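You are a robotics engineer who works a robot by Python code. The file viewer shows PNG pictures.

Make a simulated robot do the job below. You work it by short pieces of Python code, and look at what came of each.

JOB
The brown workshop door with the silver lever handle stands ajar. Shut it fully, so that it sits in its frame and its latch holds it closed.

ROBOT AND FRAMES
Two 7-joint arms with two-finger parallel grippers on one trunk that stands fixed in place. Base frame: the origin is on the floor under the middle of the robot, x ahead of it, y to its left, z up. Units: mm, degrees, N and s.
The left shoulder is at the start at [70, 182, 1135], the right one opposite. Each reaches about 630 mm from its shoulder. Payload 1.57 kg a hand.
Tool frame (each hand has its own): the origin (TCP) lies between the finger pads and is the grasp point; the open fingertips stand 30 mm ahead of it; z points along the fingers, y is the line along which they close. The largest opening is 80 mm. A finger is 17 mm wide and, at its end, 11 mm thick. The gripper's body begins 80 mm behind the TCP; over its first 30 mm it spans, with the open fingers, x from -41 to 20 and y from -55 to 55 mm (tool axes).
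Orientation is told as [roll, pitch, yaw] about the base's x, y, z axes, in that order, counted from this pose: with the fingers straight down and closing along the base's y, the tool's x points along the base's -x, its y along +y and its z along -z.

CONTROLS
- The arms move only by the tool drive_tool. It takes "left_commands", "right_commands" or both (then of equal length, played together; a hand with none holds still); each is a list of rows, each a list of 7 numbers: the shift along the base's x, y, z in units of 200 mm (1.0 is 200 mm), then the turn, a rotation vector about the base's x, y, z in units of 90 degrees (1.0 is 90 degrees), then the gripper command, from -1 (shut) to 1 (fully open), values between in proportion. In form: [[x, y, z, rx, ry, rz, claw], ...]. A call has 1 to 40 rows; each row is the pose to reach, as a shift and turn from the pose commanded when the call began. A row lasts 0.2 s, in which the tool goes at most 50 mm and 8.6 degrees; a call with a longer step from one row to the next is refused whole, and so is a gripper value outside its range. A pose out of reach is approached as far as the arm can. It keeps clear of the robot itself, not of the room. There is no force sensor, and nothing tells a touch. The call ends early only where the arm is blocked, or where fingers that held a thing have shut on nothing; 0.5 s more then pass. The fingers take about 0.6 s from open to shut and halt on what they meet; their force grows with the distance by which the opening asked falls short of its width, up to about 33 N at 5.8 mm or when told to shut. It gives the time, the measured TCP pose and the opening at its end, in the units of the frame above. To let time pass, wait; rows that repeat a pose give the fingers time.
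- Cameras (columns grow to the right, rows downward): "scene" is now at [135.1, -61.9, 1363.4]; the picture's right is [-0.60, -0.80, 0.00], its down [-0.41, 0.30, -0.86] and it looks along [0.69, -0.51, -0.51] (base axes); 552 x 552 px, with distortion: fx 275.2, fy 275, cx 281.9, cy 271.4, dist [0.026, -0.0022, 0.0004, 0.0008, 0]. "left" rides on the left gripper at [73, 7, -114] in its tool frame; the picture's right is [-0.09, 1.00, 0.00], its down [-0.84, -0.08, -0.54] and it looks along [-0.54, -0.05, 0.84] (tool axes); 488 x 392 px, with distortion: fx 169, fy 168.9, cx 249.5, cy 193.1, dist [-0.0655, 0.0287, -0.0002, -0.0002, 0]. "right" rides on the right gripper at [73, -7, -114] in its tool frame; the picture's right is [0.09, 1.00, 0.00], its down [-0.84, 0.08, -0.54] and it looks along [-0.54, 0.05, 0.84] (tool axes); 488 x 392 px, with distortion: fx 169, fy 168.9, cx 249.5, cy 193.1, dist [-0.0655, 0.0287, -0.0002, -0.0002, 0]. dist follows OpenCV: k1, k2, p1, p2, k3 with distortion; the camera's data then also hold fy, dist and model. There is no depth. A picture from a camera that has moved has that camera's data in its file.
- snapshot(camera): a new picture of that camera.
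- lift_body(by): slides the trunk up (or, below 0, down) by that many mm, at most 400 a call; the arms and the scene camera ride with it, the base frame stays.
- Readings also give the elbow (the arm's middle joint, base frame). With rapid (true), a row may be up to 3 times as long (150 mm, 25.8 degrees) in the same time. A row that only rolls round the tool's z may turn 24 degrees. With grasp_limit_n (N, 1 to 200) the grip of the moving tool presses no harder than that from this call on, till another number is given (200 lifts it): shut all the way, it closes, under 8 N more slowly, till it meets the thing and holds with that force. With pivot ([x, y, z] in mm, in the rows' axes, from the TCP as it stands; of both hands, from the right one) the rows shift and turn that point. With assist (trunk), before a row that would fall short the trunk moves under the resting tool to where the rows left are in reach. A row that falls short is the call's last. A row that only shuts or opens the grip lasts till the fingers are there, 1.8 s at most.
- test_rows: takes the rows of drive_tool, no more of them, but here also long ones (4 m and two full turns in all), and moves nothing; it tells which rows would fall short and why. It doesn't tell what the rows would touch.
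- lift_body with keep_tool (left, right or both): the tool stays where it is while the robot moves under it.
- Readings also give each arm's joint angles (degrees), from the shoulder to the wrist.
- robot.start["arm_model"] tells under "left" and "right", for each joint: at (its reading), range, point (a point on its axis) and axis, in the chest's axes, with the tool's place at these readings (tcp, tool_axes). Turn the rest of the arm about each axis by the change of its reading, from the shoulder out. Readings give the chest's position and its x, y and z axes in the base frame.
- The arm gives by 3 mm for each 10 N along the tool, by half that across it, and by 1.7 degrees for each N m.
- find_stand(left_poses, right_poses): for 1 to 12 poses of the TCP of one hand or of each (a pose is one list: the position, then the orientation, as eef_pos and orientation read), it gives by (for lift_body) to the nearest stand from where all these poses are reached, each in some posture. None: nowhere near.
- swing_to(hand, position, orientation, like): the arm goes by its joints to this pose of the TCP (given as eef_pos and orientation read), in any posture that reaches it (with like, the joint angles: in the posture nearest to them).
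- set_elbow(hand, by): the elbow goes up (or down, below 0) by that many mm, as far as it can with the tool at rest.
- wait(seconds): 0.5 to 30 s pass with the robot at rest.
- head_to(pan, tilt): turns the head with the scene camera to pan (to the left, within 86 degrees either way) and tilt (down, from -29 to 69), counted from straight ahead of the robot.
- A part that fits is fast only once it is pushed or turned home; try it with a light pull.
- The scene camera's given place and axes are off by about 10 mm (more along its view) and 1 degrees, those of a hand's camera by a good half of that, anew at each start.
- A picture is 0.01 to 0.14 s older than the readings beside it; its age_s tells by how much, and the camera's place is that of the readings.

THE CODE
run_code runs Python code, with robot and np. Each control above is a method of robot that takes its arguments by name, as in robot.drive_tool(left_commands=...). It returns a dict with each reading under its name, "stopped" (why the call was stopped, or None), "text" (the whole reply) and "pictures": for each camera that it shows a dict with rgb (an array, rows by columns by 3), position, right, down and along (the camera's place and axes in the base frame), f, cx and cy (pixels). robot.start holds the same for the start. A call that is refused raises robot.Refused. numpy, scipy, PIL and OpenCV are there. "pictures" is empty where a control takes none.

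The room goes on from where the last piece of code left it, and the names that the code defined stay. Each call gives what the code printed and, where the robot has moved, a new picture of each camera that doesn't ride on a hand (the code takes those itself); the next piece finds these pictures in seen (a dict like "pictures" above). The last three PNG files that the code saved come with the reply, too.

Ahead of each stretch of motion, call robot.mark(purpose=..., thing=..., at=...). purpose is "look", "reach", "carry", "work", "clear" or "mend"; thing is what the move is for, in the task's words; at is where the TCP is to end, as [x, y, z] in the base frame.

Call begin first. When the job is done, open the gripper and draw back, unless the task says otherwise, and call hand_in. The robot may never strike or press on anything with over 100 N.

Request:
begin()

```text
The code runs in /workdir/runs/start0.
time: 0.0
left_eef_pos: [345.4, 251.0, 1131.6]
left_orientation: [0.1, 0.1, 0.1]
left_finger_gap: 79.9
left_joint angles: [136.3, 49.1, -104.9, 80.1, -63.3, 115.2, -146.9]
left_elbow: [183.1, 331.8, 1248.5]
right_eef_pos: [233.5, -309.6, 1168.4]
right_orientation: [-0.1, 0.0, 0.1]
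right_finger_gap: 80.1
right_joint angles: [13.1, 129.5, 19.3, 94.3, 135.8, -114.4, 17.1]
right_elbow: [59.7, -343.6, 1277.6]
trunk travel left (down, up): [-773.0, 167.0]
chest position: [1.3, 0.1, 1135.3]
chest axes: [[1.0, 0.0, -0.0017], [0.0, 1.0, 0.0003], [0.0017, -0.0003, 1.0]]
head pan, tilt: [-36.6, 30.6]
at 0 s; pictures: scene
```

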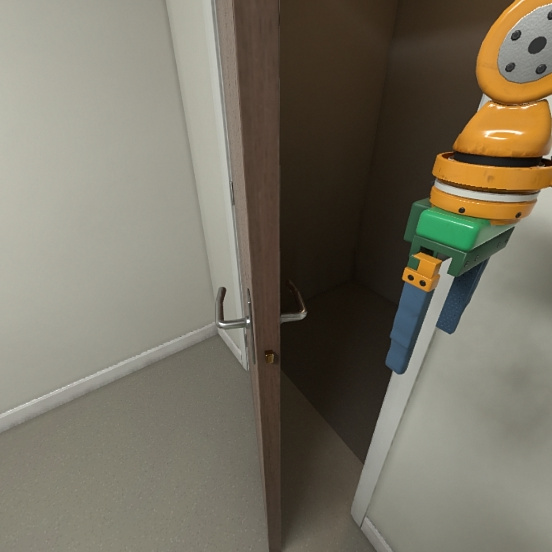

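```python
from PIL import Image
import cv2, json
print({k:v for k,v in robot.start.items() if k not in('pictures','text')})
P0=robot.start['pictures']['scene']
print({k:v for k,v in P0.items() if k!='rgb'})
def save(p,name,s=2):
    im=Image.fromarray(p['rgb']); im=im.resize((im.width*s,im.height*s),Image.LANCZOS); im.save(name)
save(P0,'s0.png')
L0=robot.snapshot(camera='left')['pictures']['left']; R0=robot.snapshot(camera='right')['pictures']['right']
save(L0,'l0.png');save(R0,'r0.png')
print({k:v for k,v in L0.items() if k!='rgb'})
print({k:v for k,v in R0.items() if k!='rgb'})
```

```text
{'stopped': None, 'time': 0.0, 'left_eef_pos': [345.4, 251.0, 1131.6], 'left_orientation': [0.1, 0.1, 0.1], 'left_finger_gap': 79.9, 'left_joint angles': [136.3, 49.1, -104.9, 80.1, -63.3, 115.2, -146.9], 'left_elbow': [183.1, 331.8, 1248.5], 'right_eef_pos': [233.5, -309.6, 1168.4], 'right_orientation': [-0.1, 0.0, 0.1], 'right_finger_gap': 80.1, 'right_joint angles': [13.1, 129.5, 19.3, 94.3, 135.8, -114.4, 17.1], 'right_elbow': [59.7, -343.6, 1277.6], 'trunk travel left (down, up)': [-773.0, 167.0], 'chest position': [1.3, 0.1, 1135.3], 'chest axes': [[1.0, 0.0, -0.0017], [0.0, 1.0, 0.0003], [0.0017, -0.0003, 1.0]], 'head pan, tilt': [-36.6, 30.6], 'arm_model': {'left': {'at': [136.33, 49.07, -104.9, 80.13, -63.29, 115.21, -146.87], 'range': [[-66.0, 170.0], [-23.0, 147.0], [-147.0, 147.0], [2.0, 144.0], [-164.0, 164.0], [-115.0, 115.0], [-172.0, 172.0]], 'point': [[68.1, 130.1, -0.1], [68.1, 182.4, -0.1], [97.7, 231.9, 30.9], [182.2, 333.2, 111.4], [238.3, 320.4, 148.1], [342.0, 252.7, 206.8], [342.2, 252.7, 151.8]], 'axis': [[0.0, -1.0, 0.0003], [-0.7245, 0.0002, 0.6893], [-0.4516, -0.7556, -0.4745], [0.5662, 0.1682, -0.8069], [-0.7567, 0.4942, -0.428], [0.5464, 0.8375, 0.001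], [-0.0024, 0.0003, 1.0]], 'slides': [False, False, False, False, False, False, False], 'tcp': [342.5, 252.6, -3.2], 'tool_axes': [[-1.0, -0.0001, -0.0024], [-0.0001, 1.0, -0.0003], [0.0024, -0.0003, -1.0]]}, 'right': {'at': [13.09, 129.54, 19.27, 94.29, 135.83, -114.4, 17.09], 'range': [[-66.0, 170.0], [-23.0, 147.0], [-147.0, 147.0], [2.0, 144.0], [-164.0, 164.0], [-115.0, 115.0], [-172.0, 172.0]], 'point': [[68.1, -129.5, 0.0], [68.1, -181.7, 0.0], [58.6, -232.2, 40.6], [55.6, -345.4, 145.8], [109.9, -345.0, 187.2], [229.1, -308.3, 244.1], [229.3, -308.3, 189.1]], 'axis': [[0.0, -1.0, 0.0003], [-0.9736, -0.0001, -0.2281], [-0.1452, -0.7709, 0.6201], [-0.4873, 0.6012, 0.6333], [0.8695, 0.2672, 0.4154], [0.2935, -0.956, 0.0007], [0.0027, 0.0001, -1.0]], 'slides': [False, False, False, False, False, False, False], 'tcp': [229.7, -308.3, 34.1], 'tool_axes': [[-1.0, 0.0004, -0.0027], [0.0004, 1.0, 0.0001], [0.0027, 0.0001, -1.0]]}}}
{'position': array([ 135.1,  -61.9, 1363.4]), 'right': array([-5.968e-01, -8.024e-01,  8.000e-04]), 'down': array([-0.4103,  0.3044, -0.8597]), 'along': array([ 0.6896, -0.5134, -0.5109]), 'f': 275.2, 'cx': 281.9, 'cy': 271.4, 'fy': 275.0, 'dist': array([ 0.026 , -0.0022,  0.0004,  0.0008,  0.    ]), 'model': 'radial', 'age_s': 0.022}
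{'position': array([ 273.8,  258.5, 1246.3]), 'right': array([ 0.0935,  0.9957, -0.0012]), 'down': array([ 0.8383, -0.0781,  0.5395]), 'along': array([ 0.537 , -0.0515, -0.842 ]), 'f': 169.0, 'cx': 249.5, 'cy': 193.1, 'fy': 168.9, 'dist': array([-0.0655,  0.0287, -0.0002, -0.0002,  0.    ]), 'model': 'radial', 'age_s': 0.029}
{'position': array([ 162.4, -316.2, 1282.6]), 'right': array([-9.160e-02,  9.958e-01, -5.000e-04]), 'down': array([0.8374, 0.0773, 0.541 ]), 'along': array([ 0.5388,  0.0492, -0.8409]), 'f': 169.0, 'cx': 249.5, 'cy': 193.1, 'fy': 168.9, 'dist': array([-0.0655,  0.0287, -0.0002, -0.0002,  0.    ]), 'model': 'radial', 'age_s': 0.03}
at 0 s; pictures: s0.png, l0.png, r0.png
```

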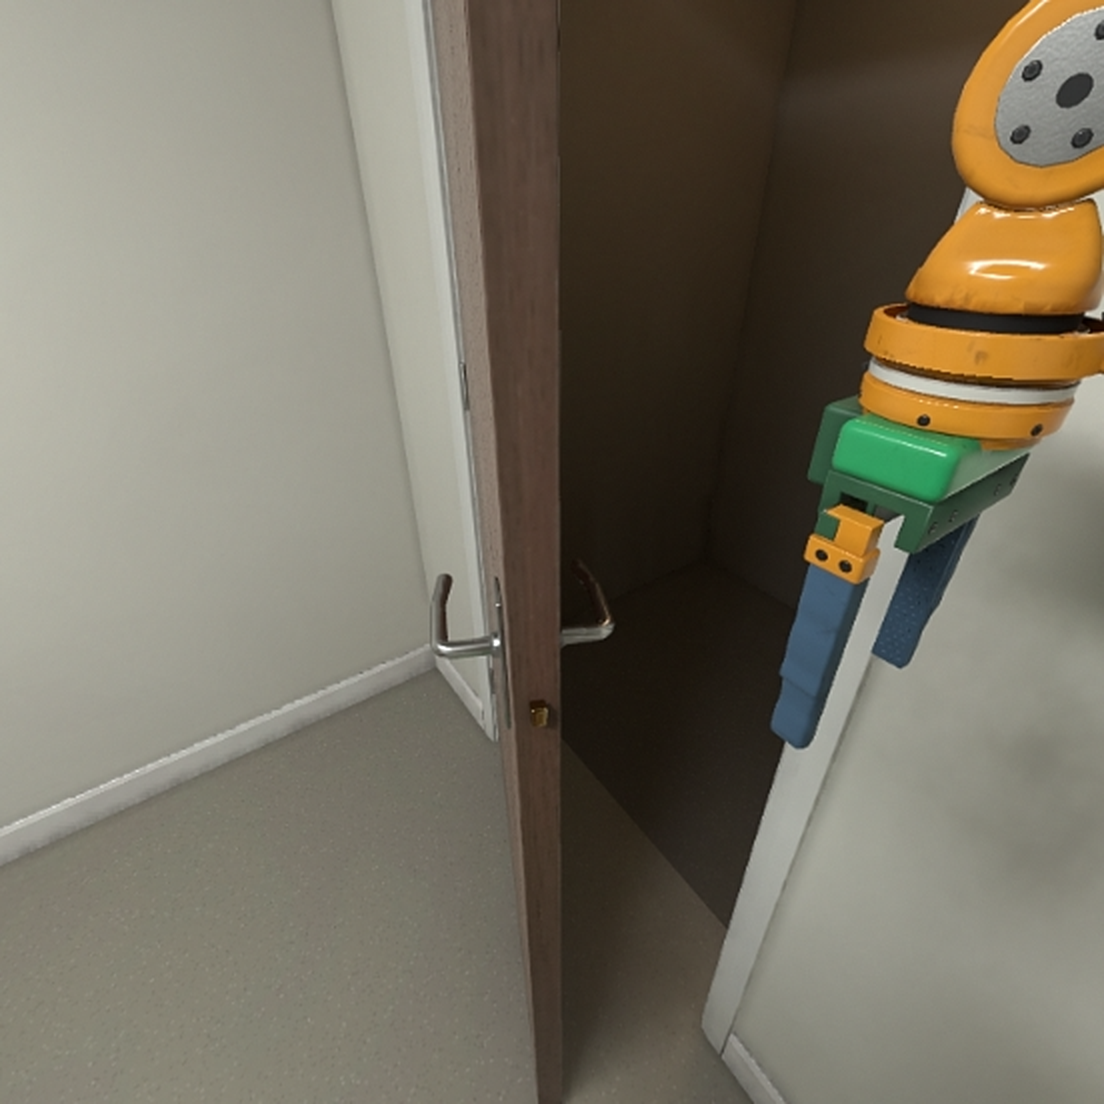

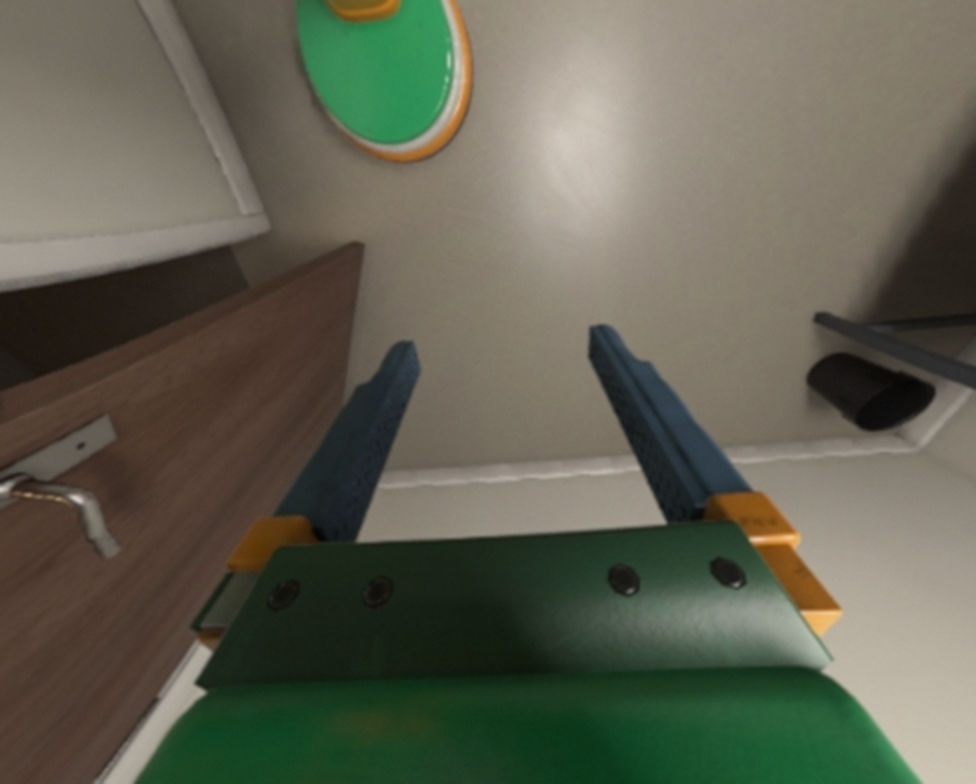

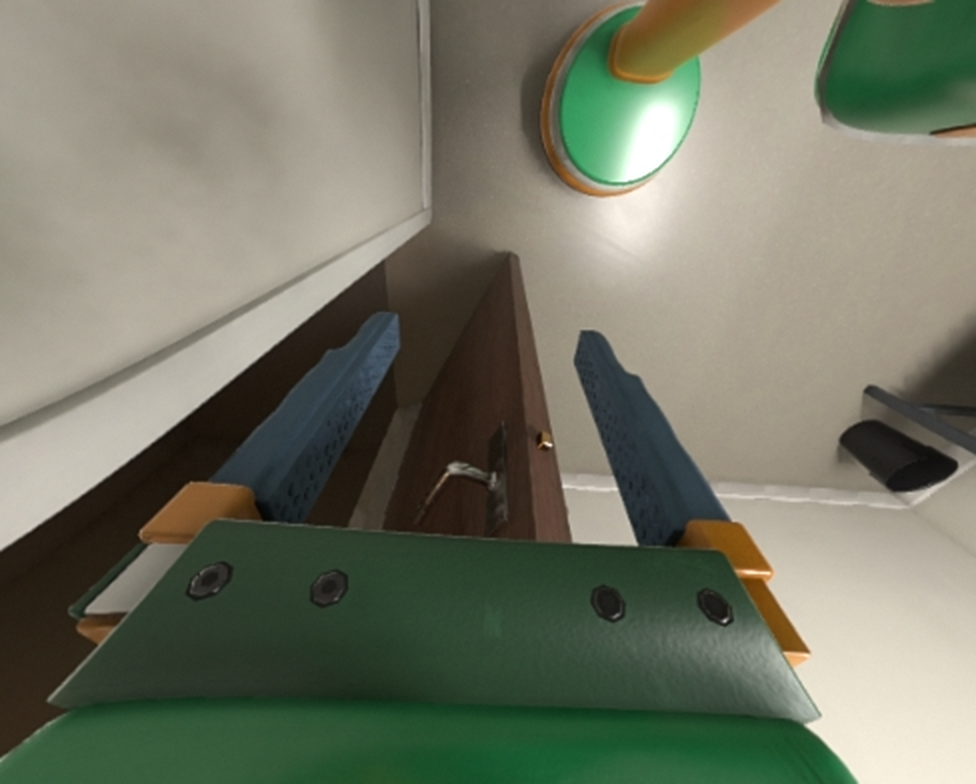

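```python
def ray(p,u,v,s=2):
    u=(u+0.5)/s-0.5; v=(v+0.5)/s-0.5
    K=np.array([[p['f'],0,p['cx']],[0,p['fy'],p['cy']],[0,0,1]])
    x,y=cv2.undistortPointsIter(np.array([[[u,v]]],float),K,np.array(p['dist']),None,None,(3,100,1e-9))[0,0]
    d=x*p['right']+y*p['down']+p['along']; return np.array(p['position']),d/np.linalg.norm(d)
def onz(p,u,v,z=0,s=2):
    o,d=ray(p,u,v,s); return o+d*(z-o[2])/d[2]
def tri(*rs):
    A=np.zeros((3,3));b=np.zeros(3)
    for o,d in rs:
        M=np.eye(3)-np.outer(d,d);A+=M;b+=M@o
    X=np.linalg.solve(A,b)
    return X,[round(float(np.linalg.norm(np.cross(X-o,d))),1) for o,d in rs]
def proj(p,X,s=2):
    X=np.atleast_2d(np.array(X,float))-p['position']
    c=np.stack([X@p['right'],X@p['down'],X@p['along']],1)
    K=np.array([[p['f'],0,p['cx']],[0,p['fy'],p['cy']],[0,0,1]])
    uv=cv2.projectPoints(c,np.zeros(3),np.zeros(3),K,np.array(p['dist']))[0][:,0]
    return (uv+0.5)*s-0.5
def crop(p,box,name,s=6,gain=1):
    a=p['rgb']
    if gain!=1: a=(255*(a/255.)**(1/gain)).astype(np.uint8)
    im=Image.fromarray(a).crop(box); im=im.resize((im.width*s,im.height*s),Image.BICUBIC); im.save(name)
np.set_printoptions(precision=1,suppress=True)
print('casing latch side scene',onz(P0,703,1030),onz(P0,720,1055),onz(P0,750,1098))
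print('casing latch R',onz(R0,431,222),onz(R0,431,210),onz(R0,431,10))
print('casing latch L',onz(L0,270,232),onz(L0,263,212))
print('hinge casing',onz(P0,495,741),onz(P0,484,728),onz(P0,436,668),onz(P0,2,865))
print('threshold',onz(P0,563,740),onz(P0,724,925),onz(R0,386,262),onz(R0,397,405))
print('door bottom',onz(R0,508,252),onz(R0,518,255),onz(L0,364,244),onz(L0,356,241))
print('latch',tri(ray(P0,540,714),ray(R0,544,439)))
print('handle elbow',tri(ray(P0,440,648),ray(L0,84,498)))
print('handle tip',tri(ray(P0,446,577),ray(L0,112,553)))
print('handle root',tri(ray(P0,497,645),ray(L0,8,487)))
crop(P0,(200,270,320,390),'a.png',8,1.3)
crop(L0,(0,190,100,290),'b.png',8,1.3)
crop(R0,(195,190,295,290),'c.png',8,1.5)
```

```text
casing latch side scene [ 338.2 -547.4    0. ] [ 295.4 -545.1    0. ] [ 226.8 -542.4    0. ]
casing latch R [ 327.5 -540.8    0. ] [ 289.3 -540.5    0. ] [-196.  -534.1    0. ]
casing latch L [ 359.2 -551.7    0. ] [ 296.7 -547.4    0. ]
hinge casing [1163.5 -567.5   -0. ] [1226.2 -565.1    0. ] [1556.8 -560.4    0. ] [1566.4  561.     0. ]
threshold [1044.1 -734.2    0. ] [ 431.3 -725.1    0. ] [ 477.5 -708.4    0. ] [1130.6 -712.     0. ]
door bottom [ 403.8 -263.6    0. ] [ 410.9 -226.3    0. ] [ 433.7 -234.5    0. ] [ 421.  -259.7    0. ]
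latch (array([ 412.6, -243.1,  995.7]), [1.0, 1.0])
handle elbow (array([ 516. , -202. , 1019.5]), [0.2, 0.2])
handle tip (array([ 623.7, -260.9, 1014.8]), [1.0, 1.0])
handle root (array([ 487.9, -246. , 1021.1]), [1.2, 1.2])
at 0 s; pictures: a.png, b.png, c.png
```

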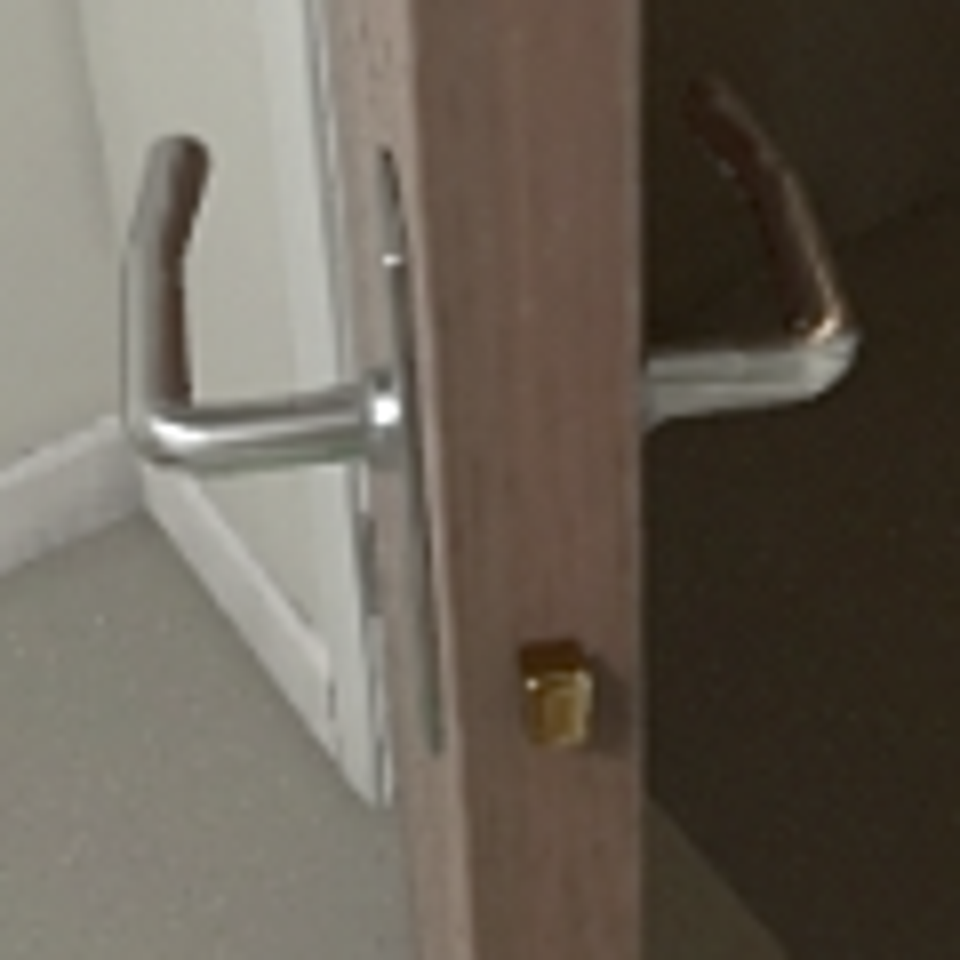

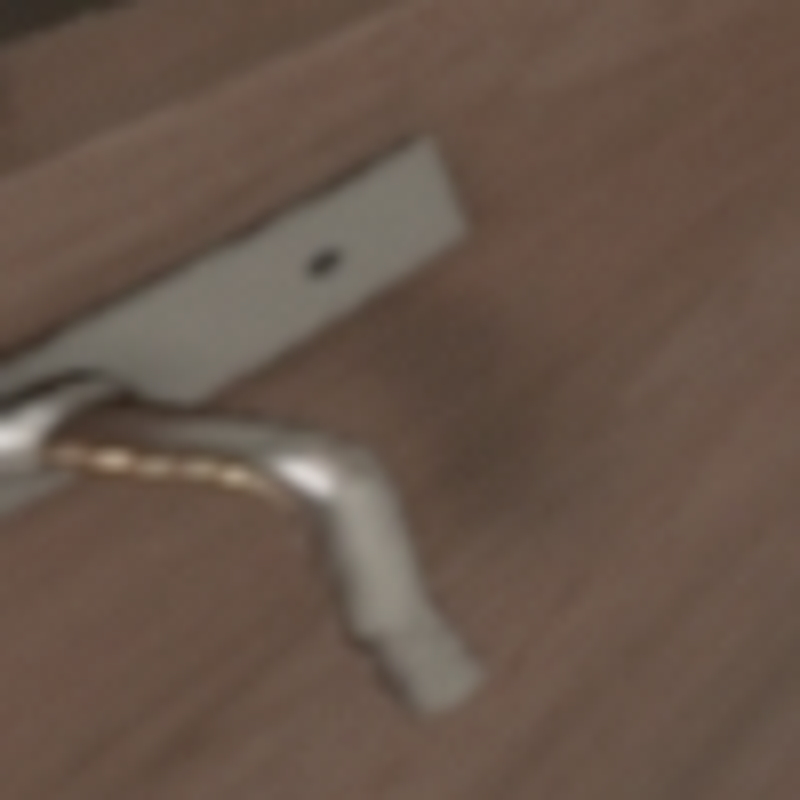

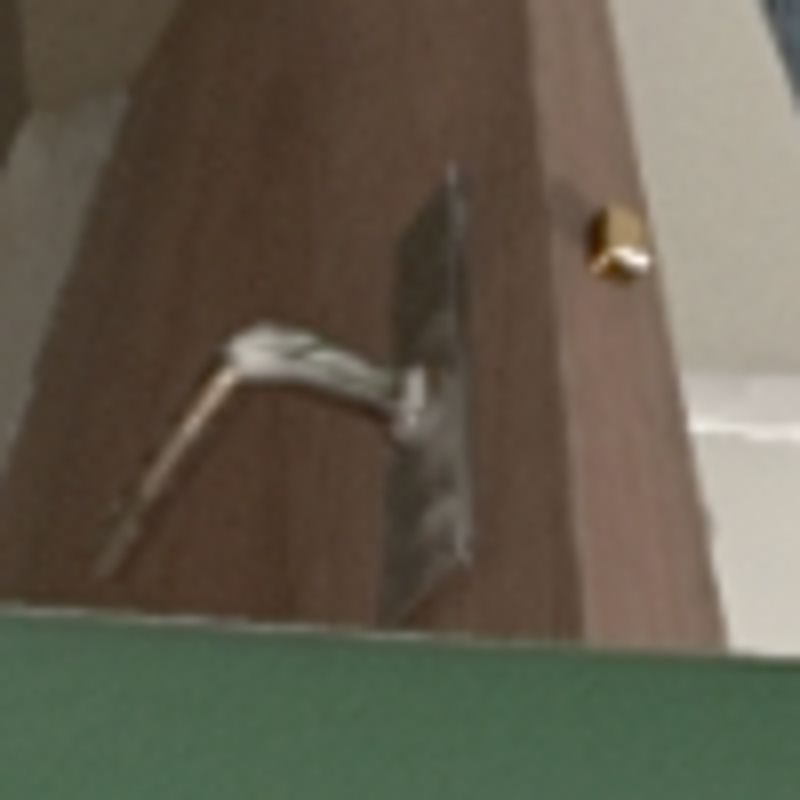

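```python
from scipy.spatial.transform import Rotation as Ro, Slerp
def avg(cam,n=6):
    ps=[robot.snapshot(camera=cam)['pictures'][cam] for _ in range(n)]
    p=dict(ps[-1]); p['rgb']=np.mean([q['rgb'].astype(float) for q in ps],0).round().astype(np.uint8); return p
print('hinge',tri(ray(P0,463,385),ray(L0,147,715)))
for uv in [(463,385),(492,680)]:
    o,d=ray(P0,*uv); print([o+d*(y-o[1])/d[1] for y in(-550,-565)])
print('far handle elbow',tri(ray(P0,608,629),ray(R0,452,468)),'tip',tri(ray(P0,578,564),ray(R0,416,524)))
RB=np.diag([-1.,1,-1])
def Rof(o): return Ro.from_euler('xyz',o,degrees=True).as_matrix()@RB
def oof(R): return Ro.from_matrix(R@RB).as_euler('xyz',degrees=True)
Z=np.array([0,0,1.])
def un(a):
    a=np.radians(a); return np.array([np.cos(a),-np.sin(a),0]),np.array([np.sin(a),np.cos(a),0])
def graspR(a,al,rho):
    u,n=un(a); al,rho=np.radians([al,rho])
    z=np.cos(al)*u-np.sin(al)*(np.cos(rho)*n+np.sin(rho)*Z)
    x=-(u-(u@z)*z); x/=np.linalg.norm(x)
    return np.stack([x,np.cross(z,x),z],1)
def rows(p0,R0_,poses):
    return [list((p-p0)/200)+list(Ro.from_matrix(R@R0_.T).as_rotvec(degrees=True)/90)+[g] for p,R,g in poses]
def steps(p0,R0_,poses):
    out=[]
    for p,R,g in poses:
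        out.append((round(float(np.linalg.norm(p-p0)),1),round(float(np.degrees(Ro.from_matrix(R@R0_.T).magnitude())),1)));p0,R0_=p,R
    return out
def handpts(gap):
    P=[]
    for sy in(-1,1):
        for x in(-8.5,8.5):
            P+=[[x,sy*(gap/2+11),30],[x,sy*(gap/2+18),-20],[x,sy*(gap/2+20),-80]]
        for x in(-41,20):
            P+=[[x,sy*55,-80],[x,sy*55,-110]]
        for x in(50,98):
            P+=[[x,-7+sy*23,-100],[x,-7+sy*23,-145]]
    for t in np.linspace(0,2*np.pi,12,endpoint=False):
        for z in(-125,-150,-210): P.append([45*np.cos(t),45*np.sin(t),z])
    return np.array(P)
E0=np.array([427,-226,0.])
def doorclear(p,R,gap,a=24.6):
    u,n=un(a); Q=handpts(gap)@R.T+p-E0
    du=np.maximum(-(Q@u)-12,0); dn=np.maximum(np.maximum(Q@n,-40-Q@n),0)
    return np.hypot(du,dn).min()
ps=np.array(robot.start['right_eef_pos']);Rs=Rof(robot.start['right_orientation'])
Rg=graspR(24.6,42,45); G=np.array([563,-222,1019.])
print(oof(Rg),np.degrees(Ro.from_matrix(Rg@Rs.T).magnitude()))
pre=G-85*Rg[:,2]
N=14
sl=Slerp([0,1],Ro.from_matrix([Rs,Rg]))
c1=np.array([280,-200,1150.]);c2=pre-np.array([110,-45,-35.])
path=[]
for i in range(1,N+1):
    t=i/N; s=0.5*t+0.5*(3*t*t-2*t**3)
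    p=(1-s)**3*ps+3*(1-s)**2*s*c1+3*(1-s)*s*s*c2+s**3*pre
    path.append((p,sl(s).as_matrix(),1-0.8*s))
print(steps(ps,Rs,path))
for p,R,g in path: print(p,round(doorclear(p,R,40*(g+1))),round(np.linalg.norm(p-210*R[:,2]-[70,-182,1135])))
H=np.array([1160,-562,0.])
def swing(p,R,da):
    M=Ro.from_euler('z',da,degrees=True).as_matrix(); return H+M@(p-H),M@R
g0=G-8*Rg[:,2]
full=path+[(g0,Rg,0.2)]+[(*swing(g0,Rg,a),-1) for a in np.linspace(3,25,8)]
S0=np.array([488,-246,1020.])
for b in(10,20,30,40):
    M=Ro.from_rotvec(un(24.6)[1]*b,degrees=True).as_matrix()
    full.append((*swing(S0+M@(g0-S0),M@Rg,25),-1))
print([f[0] for f in full[-5:]])
print(robot.test_rows(right_commands=rows(ps,Rs,full))['text'])
```

```text
hinge (array([1187.2, -586.7, 1041.2]), [18.5, 18.5])
[array([1122.3, -550. , 1079. ]), array([1152.6, -565. , 1070.3])]
[array([1112.5, -550. ,  300.8]), array([1142.5, -565. ,  268.1])]
far handle elbow (array([ 442. , -343.2, 1020.4]), [0.7, 0.7]) tip (array([ 546.1, -387.6, 1023. ]), [1.4, 1.4])
[-56.2 -31.7  13.5] 61.78456550238142
[(15.6, 2.7), (20.7, 3.5), (25.1, 4.1), (28.8, 4.7), (31.6, 5.1), (33.4, 5.4), (34.1, 5.5), (33.8, 5.5), (32.5, 5.4), (30.4, 5.1), (27.7, 4.7), (24.4, 4.1), (20.5, 3.5), (15.9, 2.7)]
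[ 240.  -295.6 1165.8] 122 310
[ 249.8 -277.8 1161.9] 113 299
[ 263.3 -257.4 1156.4] 106 289
[ 280.8 -235.7 1149.3] 93 282
[ 302.1 -214.1 1140.7] 76 280
[ 326.8 -193.9 1130.8] 61 284
[ 354.1 -176.4 1120. ] 42 294
[ 382.9 -162.5 1108.9] 22 308
[ 411.9 -153.  1097.8] 19 325
[ 440.1 -147.9 1087.5] 30 342
[ 466.1 -147.1 1078.1] 43 359
[ 489.  -149.5 1070.2] 51 374
[ 508.  -154.  1063.8] 55 386
[ 522.3 -159.1 1059.2] 57 395
[array([ 469.3, -502.4, 1022.8]), array([ 469. , -502.4, 1013.7]), array([ 467.1, -502.4, 1004.7]), array([ 463.7, -502.5,  996.3]), array([ 458.8, -502.5,  988.5])]
right hand would fall short: row 7, 8, 9, 10, 11, 12, 13, 14, 15, 16, 17 (row 7: joint 2, 6 at its end (1 is at the shoulder); short by 12.0 mm and 2.0 degrees; another posture of the arm reaches the last pose; with assist the robot looks for a place from which the rows are in reach)
at 0 s; pictures: scene
```

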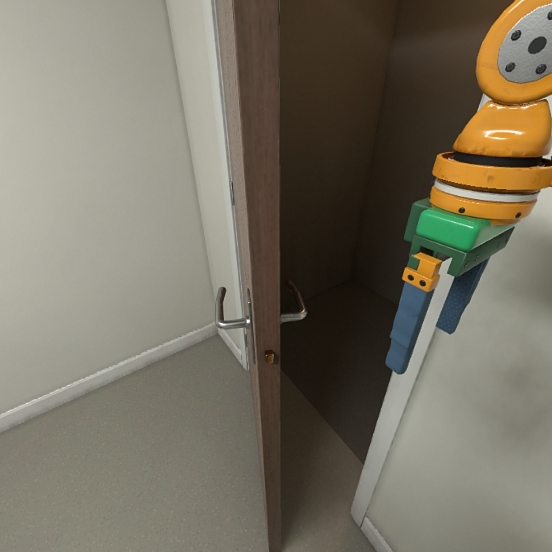

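```python
from scipy.optimize import least_squares
AM=robot.start['arm_model']['right']; CH=np.array(robot.start['chest position'])
q0=np.array(AM['at']);LIM=np.array(AM['range']);PT=np.array(AM['point']);AX=np.array(AM['axis'])
AX/=np.linalg.norm(AX,axis=1)[:,None]
def fk(q,dz=0):
    R=np.eye(3);t=np.zeros(3);pts=[]
    for i in range(7):
        pts.append(R@PT[i]+t)
        M=Ro.from_rotvec(AX[i]*np.radians(q[i]-q0[i])).as_matrix()
        t=R@(PT[i]-M@PT[i])+t;R=R@M
    off=CH+[1.5,-1,dz]
    return R@np.array(AM['tcp'])+t+off,R@np.array(AM['tool_axes']).T,np.array(pts)+off
def ik(p,R,qi,dz=0,w=0.02):
    def f(q):
        a,B,_=fk(q,dz); return np.r_[a-p,200*Ro.from_matrix(B@R.T).as_rotvec(),w*(q-qi)]
    r=least_squares(f,np.clip(qi,LIM[:,0]+.1,LIM[:,1]-.1),bounds=(LIM[:,0],LIM[:,1]),max_nfev=60)
    return r.x,np.linalg.norm(r.fun[:6])
rng=np.random.default_rng(0)
for name,(p,R,_) in (('grasp',full[14]),('closed',full[22]),('turned',full[-1])):
    print(name);S=[]
    for k in range(25):
        q,e=ik(p,R,rng.uniform(LIM[:,0],LIM[:,1]))
        if e<1:S.append(q)
    for q in sorted(S,key=lambda q:(q[5]>0,q[2])): print(q,fk(q)[2][3])
q=q0
for p,R,g in full:
    q,e=ik(p,R,q);print(q,round(e,1),fk(q)[2][3])
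```

```text
grasp
[ 106.3   -6.5 -147.    43.6   83.4  -77.    54.1] [ 283.1 -145.6 1178.1]
[ 101.5   -1.3 -128.8   43.7   65.4  -84.4   52.1] [ 287.2 -160.3 1165.6]
[ 88.    3.5 -90.1  43.8  27.4 -95.7  41.4] [ 290.2 -173.8 1128. ]
[ 76.1  -0.  -56.6  43.8  -6.9 -98.1  28.1] [ 285.9 -163.9 1095. ]
[ 69.2  -7.3 -30.8  43.7 -34.  -94.3  17.9] [ 279.  -143.7 1077.1]
[ 68.5  -8.3 -27.7  43.8 -37.2 -93.6  16.8] [ 278.  -140.8 1075.5]
[ 66.4 -23.   11.4  43.8 -75.9 -80.2   8. ] [ 265.6 -101.4 1074.4]
[ 106.2   -6.6 -147.    43.6  -96.6   77.  -125.9] [ 283.1 -145.6 1177.9]
[  94.6    2.5 -108.    43.7 -134.9   91.3 -132.7] [ 289.9 -170.7 1146.4]
[  89.8    3.4  -95.    43.6 -147.7   94.6 -136.9] [ 290.3 -173.4 1133.1]
[  66.5  -23.    11.5   43.5  104.    80.1 -171.9] [ 265.7 -101.4 1074.8]
closed
[ 131.8   83.4 -139.8   90.3   39.4  -40.    13.6] [ 111.5 -397.9 1148.9]
[ 114.2   84.9 -119.8   90.4   39.3  -41.6   10.7] [ 110.7 -398.5 1141.2]
[ 83.7  85.5 -86.7  90.3  39.1 -43.3   7.5] [ 110.  -398.6 1132.5]
[ 81.7  85.5 -84.5  90.4  39.1 -43.4   7.3] [ 110.  -398.6 1131.9]
[ 77.3  85.5 -79.7  90.4  39.  -43.7   6.9] [ 109.9 -398.6 1130.7]
[-39.1 147.  -29.   90.3 -20.8 -21.7 137.7] [ 197.7 -310.6 1260.8]
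[-39.1 147.  -29.   90.3 -20.8 -21.7 137.7] [ 197.7 -310.6 1260.8]
[-25.6 109.5   3.4  90.3  36.7 -30.8  33.5] [ 123.  -388.1 1192.6]
[-29.5 102.7  14.4  90.3  38.8 -35.4  22.8] [ 115.9 -394.5 1171.2]
[-66.   95.1  60.4  90.3  39.3 -41.6  10.7] [ 110.6 -398.5 1141.1]
[ 130.3   83.6 -138.1   90.3 -140.7   40.1 -166.6] [ 111.5 -398.  1148.1]
[  21.2   75.1  -10.2   90.3 -143.9   52.2  172. ] [ 113.2 -392.7 1087.4]
[  23.    51.2   14.3   90.3 -154.7   65.6  146.2] [ 142.8 -356.3 1021.9]
[  30.4   36.7   25.9   90.3 -164.    71.5  129.5] [ 174.1 -321.   999.6]
[ 64.3   4.3  65.6  90.3 164.   71.5  78.2] [ 270.  -219.3 1050.3]
[ 73.5   1.1  75.6  90.3 158.   68.1  67.6] [ 281.6 -208.4 1079.1]
[137.7  28.5 147.   90.3 152.2  24.1 -29. ] [ 209.8 -297.4 1260.7]
[137.7  28.5 147.   90.3 152.2  24.  -29. ] [ 209.9 -297.4 1260.7]
[137.7  28.5 147.   90.3 152.2  24.  -29. ] [ 209.9 -297.4 1260.7]
turned
[ 68.   46.2 -21.9  50.2  19.1 -89.7 -54.2] [ 224.6 -334.4 1095.9]
[ 66.9  43.9 -15.8  50.2  13.9 -90.4 -56.7] [ 228.1 -329.7 1092.1]
[-56.1 147.   -9.4  50.2 145.1 -42.3 -47.2] [ 233.5 -304.6 1218.4]
[ 66.   40.7  -7.9  50.2   6.6 -91.  -60.1] [ 233.1 -322.8 1087.6]
[ 65.7  37.1   0.4  50.2  -1.5 -91.2 -64.1] [ 238.9 -314.5 1084.3]
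[ 67.5  28.4  19.4  50.2 -21.2 -89.3 -73.4] [ 253.4 -292.9 1083. ]
[ 67.8  27.5  21.2  50.2 -23.  -89.  -74.3] [ 254.8 -290.8 1083.2]
[-57.9 134.1  21.3  50.1 108.4 -53.6 -36. ] [ 215.5 -333.8 1201.8]
[ 117.1   19.7  140.3   50.1 -164.   -39.7  -71. ] [ 257.4 -269.7 1211.8]
[ 104.7   56.6 -110.1   50.  -106.    70.   144.4] [ 206.  -353.5 1163. ]
[  76.6   53.7  -49.8   50.1 -140.4   84.6  134.6] [ 213.4 -348.7 1116.6]
[  68.4   46.8  -23.8   50.1 -159.4   89.4  126.5] [ 223.7 -335.6 1097.2]
[ 66.8  30.6  14.5  50.1 164.   90.1 109. ] [ 249.7 -298.6 1082.6]
[ 71.5  21.6  35.   50.  142.2  85.2  99.4] [ 264.9 -274.8 1089.9]
[ 78.3  14.9  54.   50.1 122.4  77.7  92.5] [ 275.8 -256.2 1106.7]
[ 81.   13.2  60.4  50.1 115.9  74.8  90.8] [ 278.4 -251.4 1114.1]
[92.2  9.7 84.2 50.1 91.5 62.8 87.7] [ 282.2 -241.3 1145.9]
[96.9  9.6 93.9 50.1 80.9 57.7 88.1] [ 281.2 -241.  1159.6]
[105.5  11.6 111.9  50.1  59.3  48.9  92. ] [ 275.3 -246.6 1183.7]
[119.2  22.4 147.   50.2   4.4  39.  114.5] [ 252.2 -276.9 1215.6]
[  12.   131.7   20.8   98.2  136.6 -110.4   20.5] 0.0 [  59.5 -340.3 1287.6]
[  10.3  135.1   23.1  102.5  137.4 -105.2   24.7] 0.0 [  61.9 -330.5 1297.3]
[  7.4 139.8  26.1 106.2 137.9 -99.1  29.4] 0.0 [  68.  -315.9 1309.8]
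[  3.4 146.   29.3 108.7 137.8 -92.5  34.4] 0.0 [  78.9 -295.5 1323.4]
[ -7.1 147.   41.5 109.3 131.2 -92.4  45.6] 0.0 [ 110.7 -289.1 1323.2]
[-24.4 147.   59.8 107.9 119.5 -99.2  58.7] 0.0 [ 160.7 -285.3 1307.3]
[ -49.8  147.    85.9  106.6  101.8 -115.    68.8] 7.4 [ 220.8 -282.9 1260.5]
[ -57.   147.    89.1  108.4   91.2 -115.    68.8] 27.2 [ 234.7 -282.8 1241.8]
[ -62.9  147.    90.   109.2   80.6 -114.    67.1] 44.4 [ 244.6 -282.8 1224.7]
[ -66.   147.    87.7  109.    71.7 -111.    65.1] 58.3 [ 249.6 -282.8 1214.3]
[ -66.   147.    82.6  108.2   65.7 -106.    64. ] 69.6 [ 250.3 -283.  1212.4]
[ -66.   147.    78.   107.    60.6 -101.6   63.2] 78.4 [ 250.9 -283.2 1210.8]
[-66.  147.   74.3 105.7  56.4 -98.1  62.6] 85.0 [ 251.3 -283.5 1209.4]
[-66.  147.   71.4 104.4  53.4 -95.4  62.4] 89.5 [ 251.5 -283.8 1208.3]
[-66.  147.   59.3  94.6  51.4 -82.4  61.8] 78.1 [ 252.3 -285.4 1204. ]
[-66.  147.   56.7  94.1  50.8 -83.7  61.5] 48.5 [ 252.4 -285.9 1203.1]
[-66.  147.   53.1  93.   50.  -83.9  61.5] 18.6 [ 252.5 -286.6 1201.9]
[-65.3 142.5  50.2  95.3  46.6 -82.4  60.4] 0.0 [ 243.8 -301.8 1199.3]
[-61.3 131.5  46.5 102.   40.8 -77.2  56.7] 0.0 [ 215.7 -335.5 1197.5]
[-57.2 120.5  43.2 104.9  35.5 -70.3  50.1] 0.0 [ 183.9 -363.  1189. ]
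[-53.3 110.1  41.  103.9  32.4 -61.5  40.5] 0.0 [ 152.2 -382.7 1175.1]
[-50.  101.6  40.   99.1  33.1 -51.3  28.4] 0.0 [ 126.3 -393.6 1159.8]
[-47.7  96.6  39.6  90.3  39.4 -39.9  13.7] 0.0 [ 111.6 -397.9 1149.2]
[-48.2 103.7  38.8  84.   54.7 -44.3   1.3] 0.0 [ 131.2 -391.4 1166.2]
[-51.6 111.3  39.5  75.6  68.4 -49.1 -10.3] 0.0 [ 154.1 -380.9 1179.7]
[-57.2 119.   41.7  64.7  80.1 -55.1 -22. ] 0.0 [ 179.7 -366.4 1186. ]
[-64.7 127.3  44.9  50.1  89.5 -62.3 -34.4] 0.0 [ 208.5 -346.9 1183.1]
at 0 s; pictures: none, as the robot has not moved
```

```python
for qi in ([101.5,-1.3,-128.8,43.7,65.4,-84.4,52.1],[88,3.5,-90,44,27,-96,41],[69,-7,-31,44,-34,-94,18]):
    qp,e=ik(pre,Rg,np.array(qi,float));print('pre',qp,e)
    for s in np.linspace(0,1,11):
        p,R,J=fk(q0+(qp-q0)*s);print('  ',p,R[:,2]*10,round(doorclear(p,R,80)),J[3],J[5])
print(robot.find_stand(right_poses=[list(p)+list(oof(R)) for p,R,g in (full[13],full[14],full[18],full[22],full[-1])])['text'])
```

```text
pre [ 109.8   -6.  -124.4   54.1   70.   -96.4   57.2] 0.006111498334349572
   [ 232.5 -309.2 1169.4] [  0.   0. -10.] 126 [  58.4 -346.3 1281.1] [ 231.9 -309.2 1379.4]
   [ 241.8 -348.4 1129.2] [ 0.6  2.  -9.8] 127 [  53.6 -378.1 1233.8] [ 229.1 -389.7 1334.8]
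   [ 259.  -363.1 1073.6] [ 0.6  3.6 -9.3] 124 [  66.1 -396.7 1183.9] [ 245.4 -438.3 1269.2]
   [ 284.3 -350.2 1015.1] [ 0.1  4.7 -8.8] 94 [  95.  -400.8 1139.3] [ 282.3 -448.5 1200.6]
   [ 313.  -315.2  964.7] [-0.9  5.  -8.6] 56 [ 135.8 -390.4 1106.8] [ 332.6 -421.1 1144.9]
   [ 340.3 -270.4  928. ] [-2.1  4.4 -8.7] 7 [ 181.9 -366.7 1090.7] [ 383.7 -363.4 1111.2]
   [ 365.8 -229.3  906.5] [-2.8  2.7 -9.2] 0 [ 226.  -331.8 1091.9] [ 423.6 -286.8 1100. ]
   [ 394.6 -201.2  901.8] [-2.4  0.1 -9.7] 0 [ 261.2 -288.7 1108.3] [ 445.5 -204.  1105.5]
   [ 432.7 -186.8  920. ] [-0.8 -2.9 -9.5] 0 [ 282.7 -240.5 1135.2] [ 449.3 -125.7 1120.2]
   [ 479.6 -177.7  970.4] [ 1.9 -5.7 -8. ] 8 [ 288.1 -190.5 1166.7] [ 439.5  -58.5 1138.5]
   [ 522.3 -159.1 1059.2] [ 4.8 -7.4 -4.7] 46 [ 277.7 -141.4 1196.7] [ 421.8   -3.8 1158.6]
pre [  92.4   -1.   -87.4   54.2   29.5 -111.3   44.3] 0.00597750707965623
   [ 232.5 -309.2 1169.4] [  0.   0. -10.] 126 [  58.4 -346.3 1281.1] [ 231.9 -309.2 1379.4]
   [ 242.4 -358.6 1134.7] [ 0.7  1.1 -9.9] 129 [  55.3 -376.6 1237. ] [ 228.2 -382.2 1342.9]
   [ 256.1 -388.4 1082.9] [ 0.8  2.  -9.8] 141 [  66.2 -395.2 1189.9] [ 240.  -431.3 1287.9]
   [ 276.8 -394.5 1024.5] [ 0.3  2.7 -9.6] 127 [  90.4 -401.1 1145.7] [ 269.6 -450.6 1226.8]
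   [ 304.1 -379.4  970.7] [-0.4  2.8 -9.6] 98 [ 125.4 -393.8 1109.8] [ 313.2 -438.4 1172. ]
   [ 335.7 -350.1  929.9] [-1.3  2.2 -9.7] 57 [ 166.7 -373.9 1086. ] [ 362.7 -397.  1132.9]
   [ 370.4 -315.1  907.4] [-1.8  0.8 -9.8] 4 [ 208.8 -343.  1076.5] [ 408.  -332.3 1113.3]
   [ 408.8 -280.3  906.3] [-1.5 -1.3 -9.8] 0 [ 246.2 -303.1 1080.7] [ 440.1 -252.4 1112.1]
   [ 450.8 -246.3  929.8] [-0.1 -3.8 -9.2] 0 [ 273.9 -256.8 1096.5] [ 453.3 -166.1 1123.9]
   [ 492.2 -208.4  980.9] [ 2.2 -6.1 -7.7] 0 [ 288.6 -206.9 1119.9] [ 446.3  -81.2 1141.6]
   [ 522.3 -159.1 1059.2] [ 4.8 -7.4 -4.7] 46 [ 288.7 -156.4 1145.9] [ 421.8   -3.8 1158.6]
pre [  69.6  -14.   -33.8   54.2  -36.8 -109.5   14.4] 0.006100652385193181
   [ 232.5 -309.2 1169.4] [  0.   0. -10.] 126 [  58.4 -346.3 1281.1] [ 231.9 -309.2 1379.4]
   [ 254.3 -372.3 1140.2] [ 1.3  0.2 -9.9] 127 [  59.8 -377.9 1235. ] [ 227.9 -376.5 1348.4]
   [ 274.9 -420.7 1093.1] [ 1.8  0.2 -9.8] 151 [  72.6 -396.5 1184.9] [ 237.3 -425.6 1299.7]
   [ 298.3 -447.5 1035.3] [ 1.7  0.1 -9.8] 159 [  96.2 -400.7 1136.1] [ 261.9 -450.6 1242.1]
   [ 326.7 -450.3  977.2] [ 1.3 -0.1 -9.9] 148 [ 128.6 -390.3 1093.5] [ 299.9 -448.2 1185.4]
   [ 360.4 -431.9  929.7] [  0.7  -0.7 -10. ] 112 [ 166.2 -365.9 1061. ] [ 346.2 -417.8 1138.8]
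   [ 398.4 -397.4  901.7] [ 0.3 -1.7 -9.9] 53 [ 204.4 -329.3 1041.1] [ 392.9 -361.9 1108.6]
   [ 439.  -351.6  898.8] [ 0.4 -3.2 -9.5] 0 [ 238.4 -282.8 1034.7] [ 431.1 -285.2 1097.9]
   [ 478.8 -296.9  924.3] [ 1.2 -4.9 -8.6] 0 [ 263.5 -229.7 1041. ] [ 452.5 -194.7 1105.9]
   [ 510.4 -232.9  978.8] [ 2.9 -6.4 -7.1] 0 [ 276.  -173.4 1057.4] [ 450.5  -98.2 1128.3]
   [ 522.3 -159.1 1059.2] [ 4.8 -7.4 -4.7] 46 [ 273.4 -117.8 1080.3] [ 421.8   -3.8 1158.5]
by: None
at 0 s; pictures: scene
```

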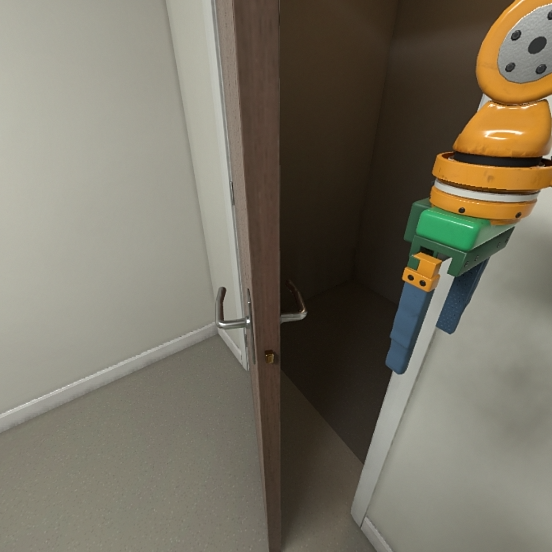

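```python
import time
t0=time.time()
for al in(30,36,42,50):
    for rho in(30,45,60,75):
        R=graspR(24.6,al,rho);out=[]
        for d in(8,70):
            p=G-d*R[:,2]
            out.append(robot.find_stand(right_poses=[list(p)+list(oof(R))])['text'])
        w=G-218*R[:,2]
        print(al,rho,w,round(np.linalg.norm(w-[70,-182,1135])),out)
print(time.time()-t0)
```

```text
30 30 [ 430.6  -57.6 1073.5] 386 ['by: 0.0', 'by: 0.0']
30 45 [ 423.4  -73.3 1096.1] 372 ['by: 0.0', 'by: 0.0']
30 60 [ 414.   -93.9 1113.4] 356 ['by: 0.0', 'by: 0.0']
30 75 [ 403.1 -117.8 1124.3] 339 ['by: 0.0', 'by: 0.0']
36 30 [ 448.8  -47.7 1083.1] 405 ['by: None', 'by: 0.0']
36 45 [ 440.4  -66.2 1109.6] 389 ['by: 0.0', 'by: 0.0']
36 60 [ 429.3  -90.3 1130. ] 371 ['by: 0.0', 'by: 0.0']
36 75 [ 416.4 -118.4 1142.8] 352 ['by: 0.0', 'by: 0.0']
42 30 [ 468.3  -39.7 1091.9] 425 ['by: None', 'by: None']
42 45 [ 458.6  -60.8 1122.1] 407 ['by: None', 'by: 0.0']
42 60 [ 446.1  -88.2 1145.3] 388 ['by: 0.0', 'by: 0.0']
42 75 [ 431.4 -120.2 1159.9] 367 ['by: 0.0', 'by: 100.0']
50 30 [ 495.8  -32.2 1102.5] 453 ['by: None', 'by: None']
50 45 [ 484.7  -56.3 1137.1] 433 ['by: None', 'by: None']
50 60 [ 470.3  -87.7 1163.6] 412 ['by: None', 'by: 100.0']
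50 75 [ 453.6 -124.4 1180.3] 391 ['by: 0.0', 'by: 100.0']
5.71399712562561
at 0 s; pictures: scene
```

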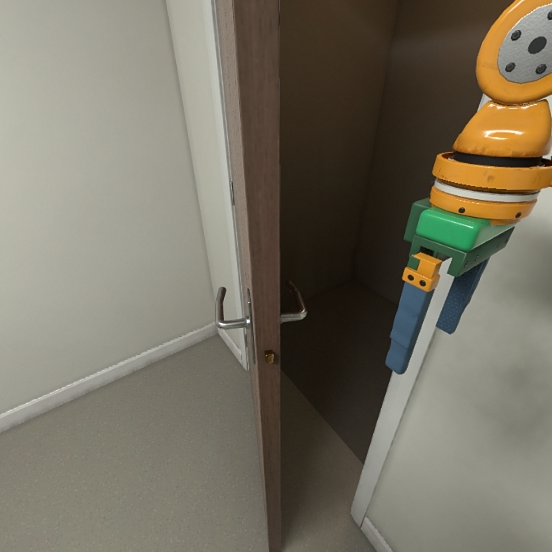

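```python
Rg=graspR(24.6,39,50); g0=G-8*Rg[:,2]; pre=G-75*Rg[:,2]
sl=Slerp([0,1],Ro.from_matrix([Rs,Rg]))
def mk(c1,c2,N=16,pw=1.0,gend=0.2):
    c1=np.array(c1,float);c2=np.array(c2,float);path=[]
    for i in range(1,N+1):
        t=i/N; s=0.5*t+0.5*(3*t*t-2*t**3)
        p=(1-s)**3*ps+3*(1-s)**2*s*c1+3*(1-s)*s*s*c2+s**3*pre
        path.append((p,sl(s**pw).as_matrix(),1-(1-gend)*s))
    return path
def rest():
    f=[(g0,Rg,0.2)]+[(*swing(g0,Rg,a),-1) for a in np.linspace(3,25,8)]
    for b in(10,20,30,40):
        M=Ro.from_rotvec(un(24.6)[1]*b,degrees=True).as_matrix()
        f.append((*swing(S0+M@(g0-S0),M@Rg,25),-1))
    return f
for c1,c2,pw in [([270,-290,1000],[340,-70,1000],1),([260,-330,930],[330,-60,980],1),([260,-330,930],[330,-60,980],2),([260,-360,850],[330,-60,950],1.5),([290,-300,1060],[340,-90,1040],1),([290,-380,1000],[340,-70,1000],1)]:
    path=mk(c1,c2,pw=pw)
    print(c1,c2,pw,'clear',round(min(doorclear(p,R,40*(g+1)) for p,R,g in path)),'zmin',round(min(p[2] for p,R,g in path)))
    print(robot.test_rows(right_commands=rows(ps,Rs,path+rest()))['text'])
```

```text
[270, -290, 1000] [340, -70, 1000] 1 clear 24 zmin 1022
right hand would fall short: row 10, 11, 12, 13, 14, 15, 16, 17, 18, 19 (row 10: joint 1, 2 at its end (1 is at the shoulder); short by 30.0 mm and 5.0 degrees; another posture of the arm reaches the last pose; with assist the robot looks for a place from which the rows are in reach)
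[260, -330, 930] [330, -60, 980] 1 clear 25 zmin 993
right hand would fall short: row 10, 11, 12, 13, 14, 15, 16, 17, 18, 19 (row 10: joint 1, 2 at its end (1 is at the shoulder); short by 28.0 mm and 4.0 degrees; another posture of the arm reaches the last pose; with assist the robot looks for a place from which the rows are in reach)
[260, -330, 930] [330, -60, 980] 2 clear 25 zmin 993
right hand would fall short: row 11, 12, 13, 14, 15, 16, 17, 18, 19 (row 11: joint 1, 2 at its end (1 is at the shoulder); short by 28.0 mm and 5.0 degrees; another posture of the arm reaches the last pose; with assist the robot looks for a place from which the rows are in reach)
[260, -360, 850] [330, -60, 950] 1.5 clear 20 zmin 953
right hand would fall short: row 10, 11, 12, 13, 14, 15, 16, 17, 18, 19 (row 10: joint 1, 2 at its end (1 is at the shoulder); short by 9.0 mm and 1.0 degrees; another posture of the arm reaches the last pose; with assist the robot looks for a place from which the rows are in reach)
[290, -300, 1060] [340, -90, 1040] 1 clear 14 zmin 1051
right hand would fall short: row 10, 11, 12, 13, 14, 15, 16, 17, 18, 19 (row 10: joint 2, 6 at its end (1 is at the shoulder); short by 19.0 mm and 3.0 degrees; another posture of the arm reaches the last pose; with assist the robot looks for a place from which the rows are in reach)
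[290, -380, 1000] [340, -70, 1000] 1 clear 9 zmin 1022
right hand would fall short: row 10, 11, 12, 13, 14, 15, 16, 17, 18, 19 (row 10: joint 1, 2 at its end (1 is at the shoulder); short by 9.0 mm and 1.0 degrees; another posture of the arm reaches the last pose; with assist the robot looks for a place from which the rows are in reach)
at 0 s; pictures: scene
```

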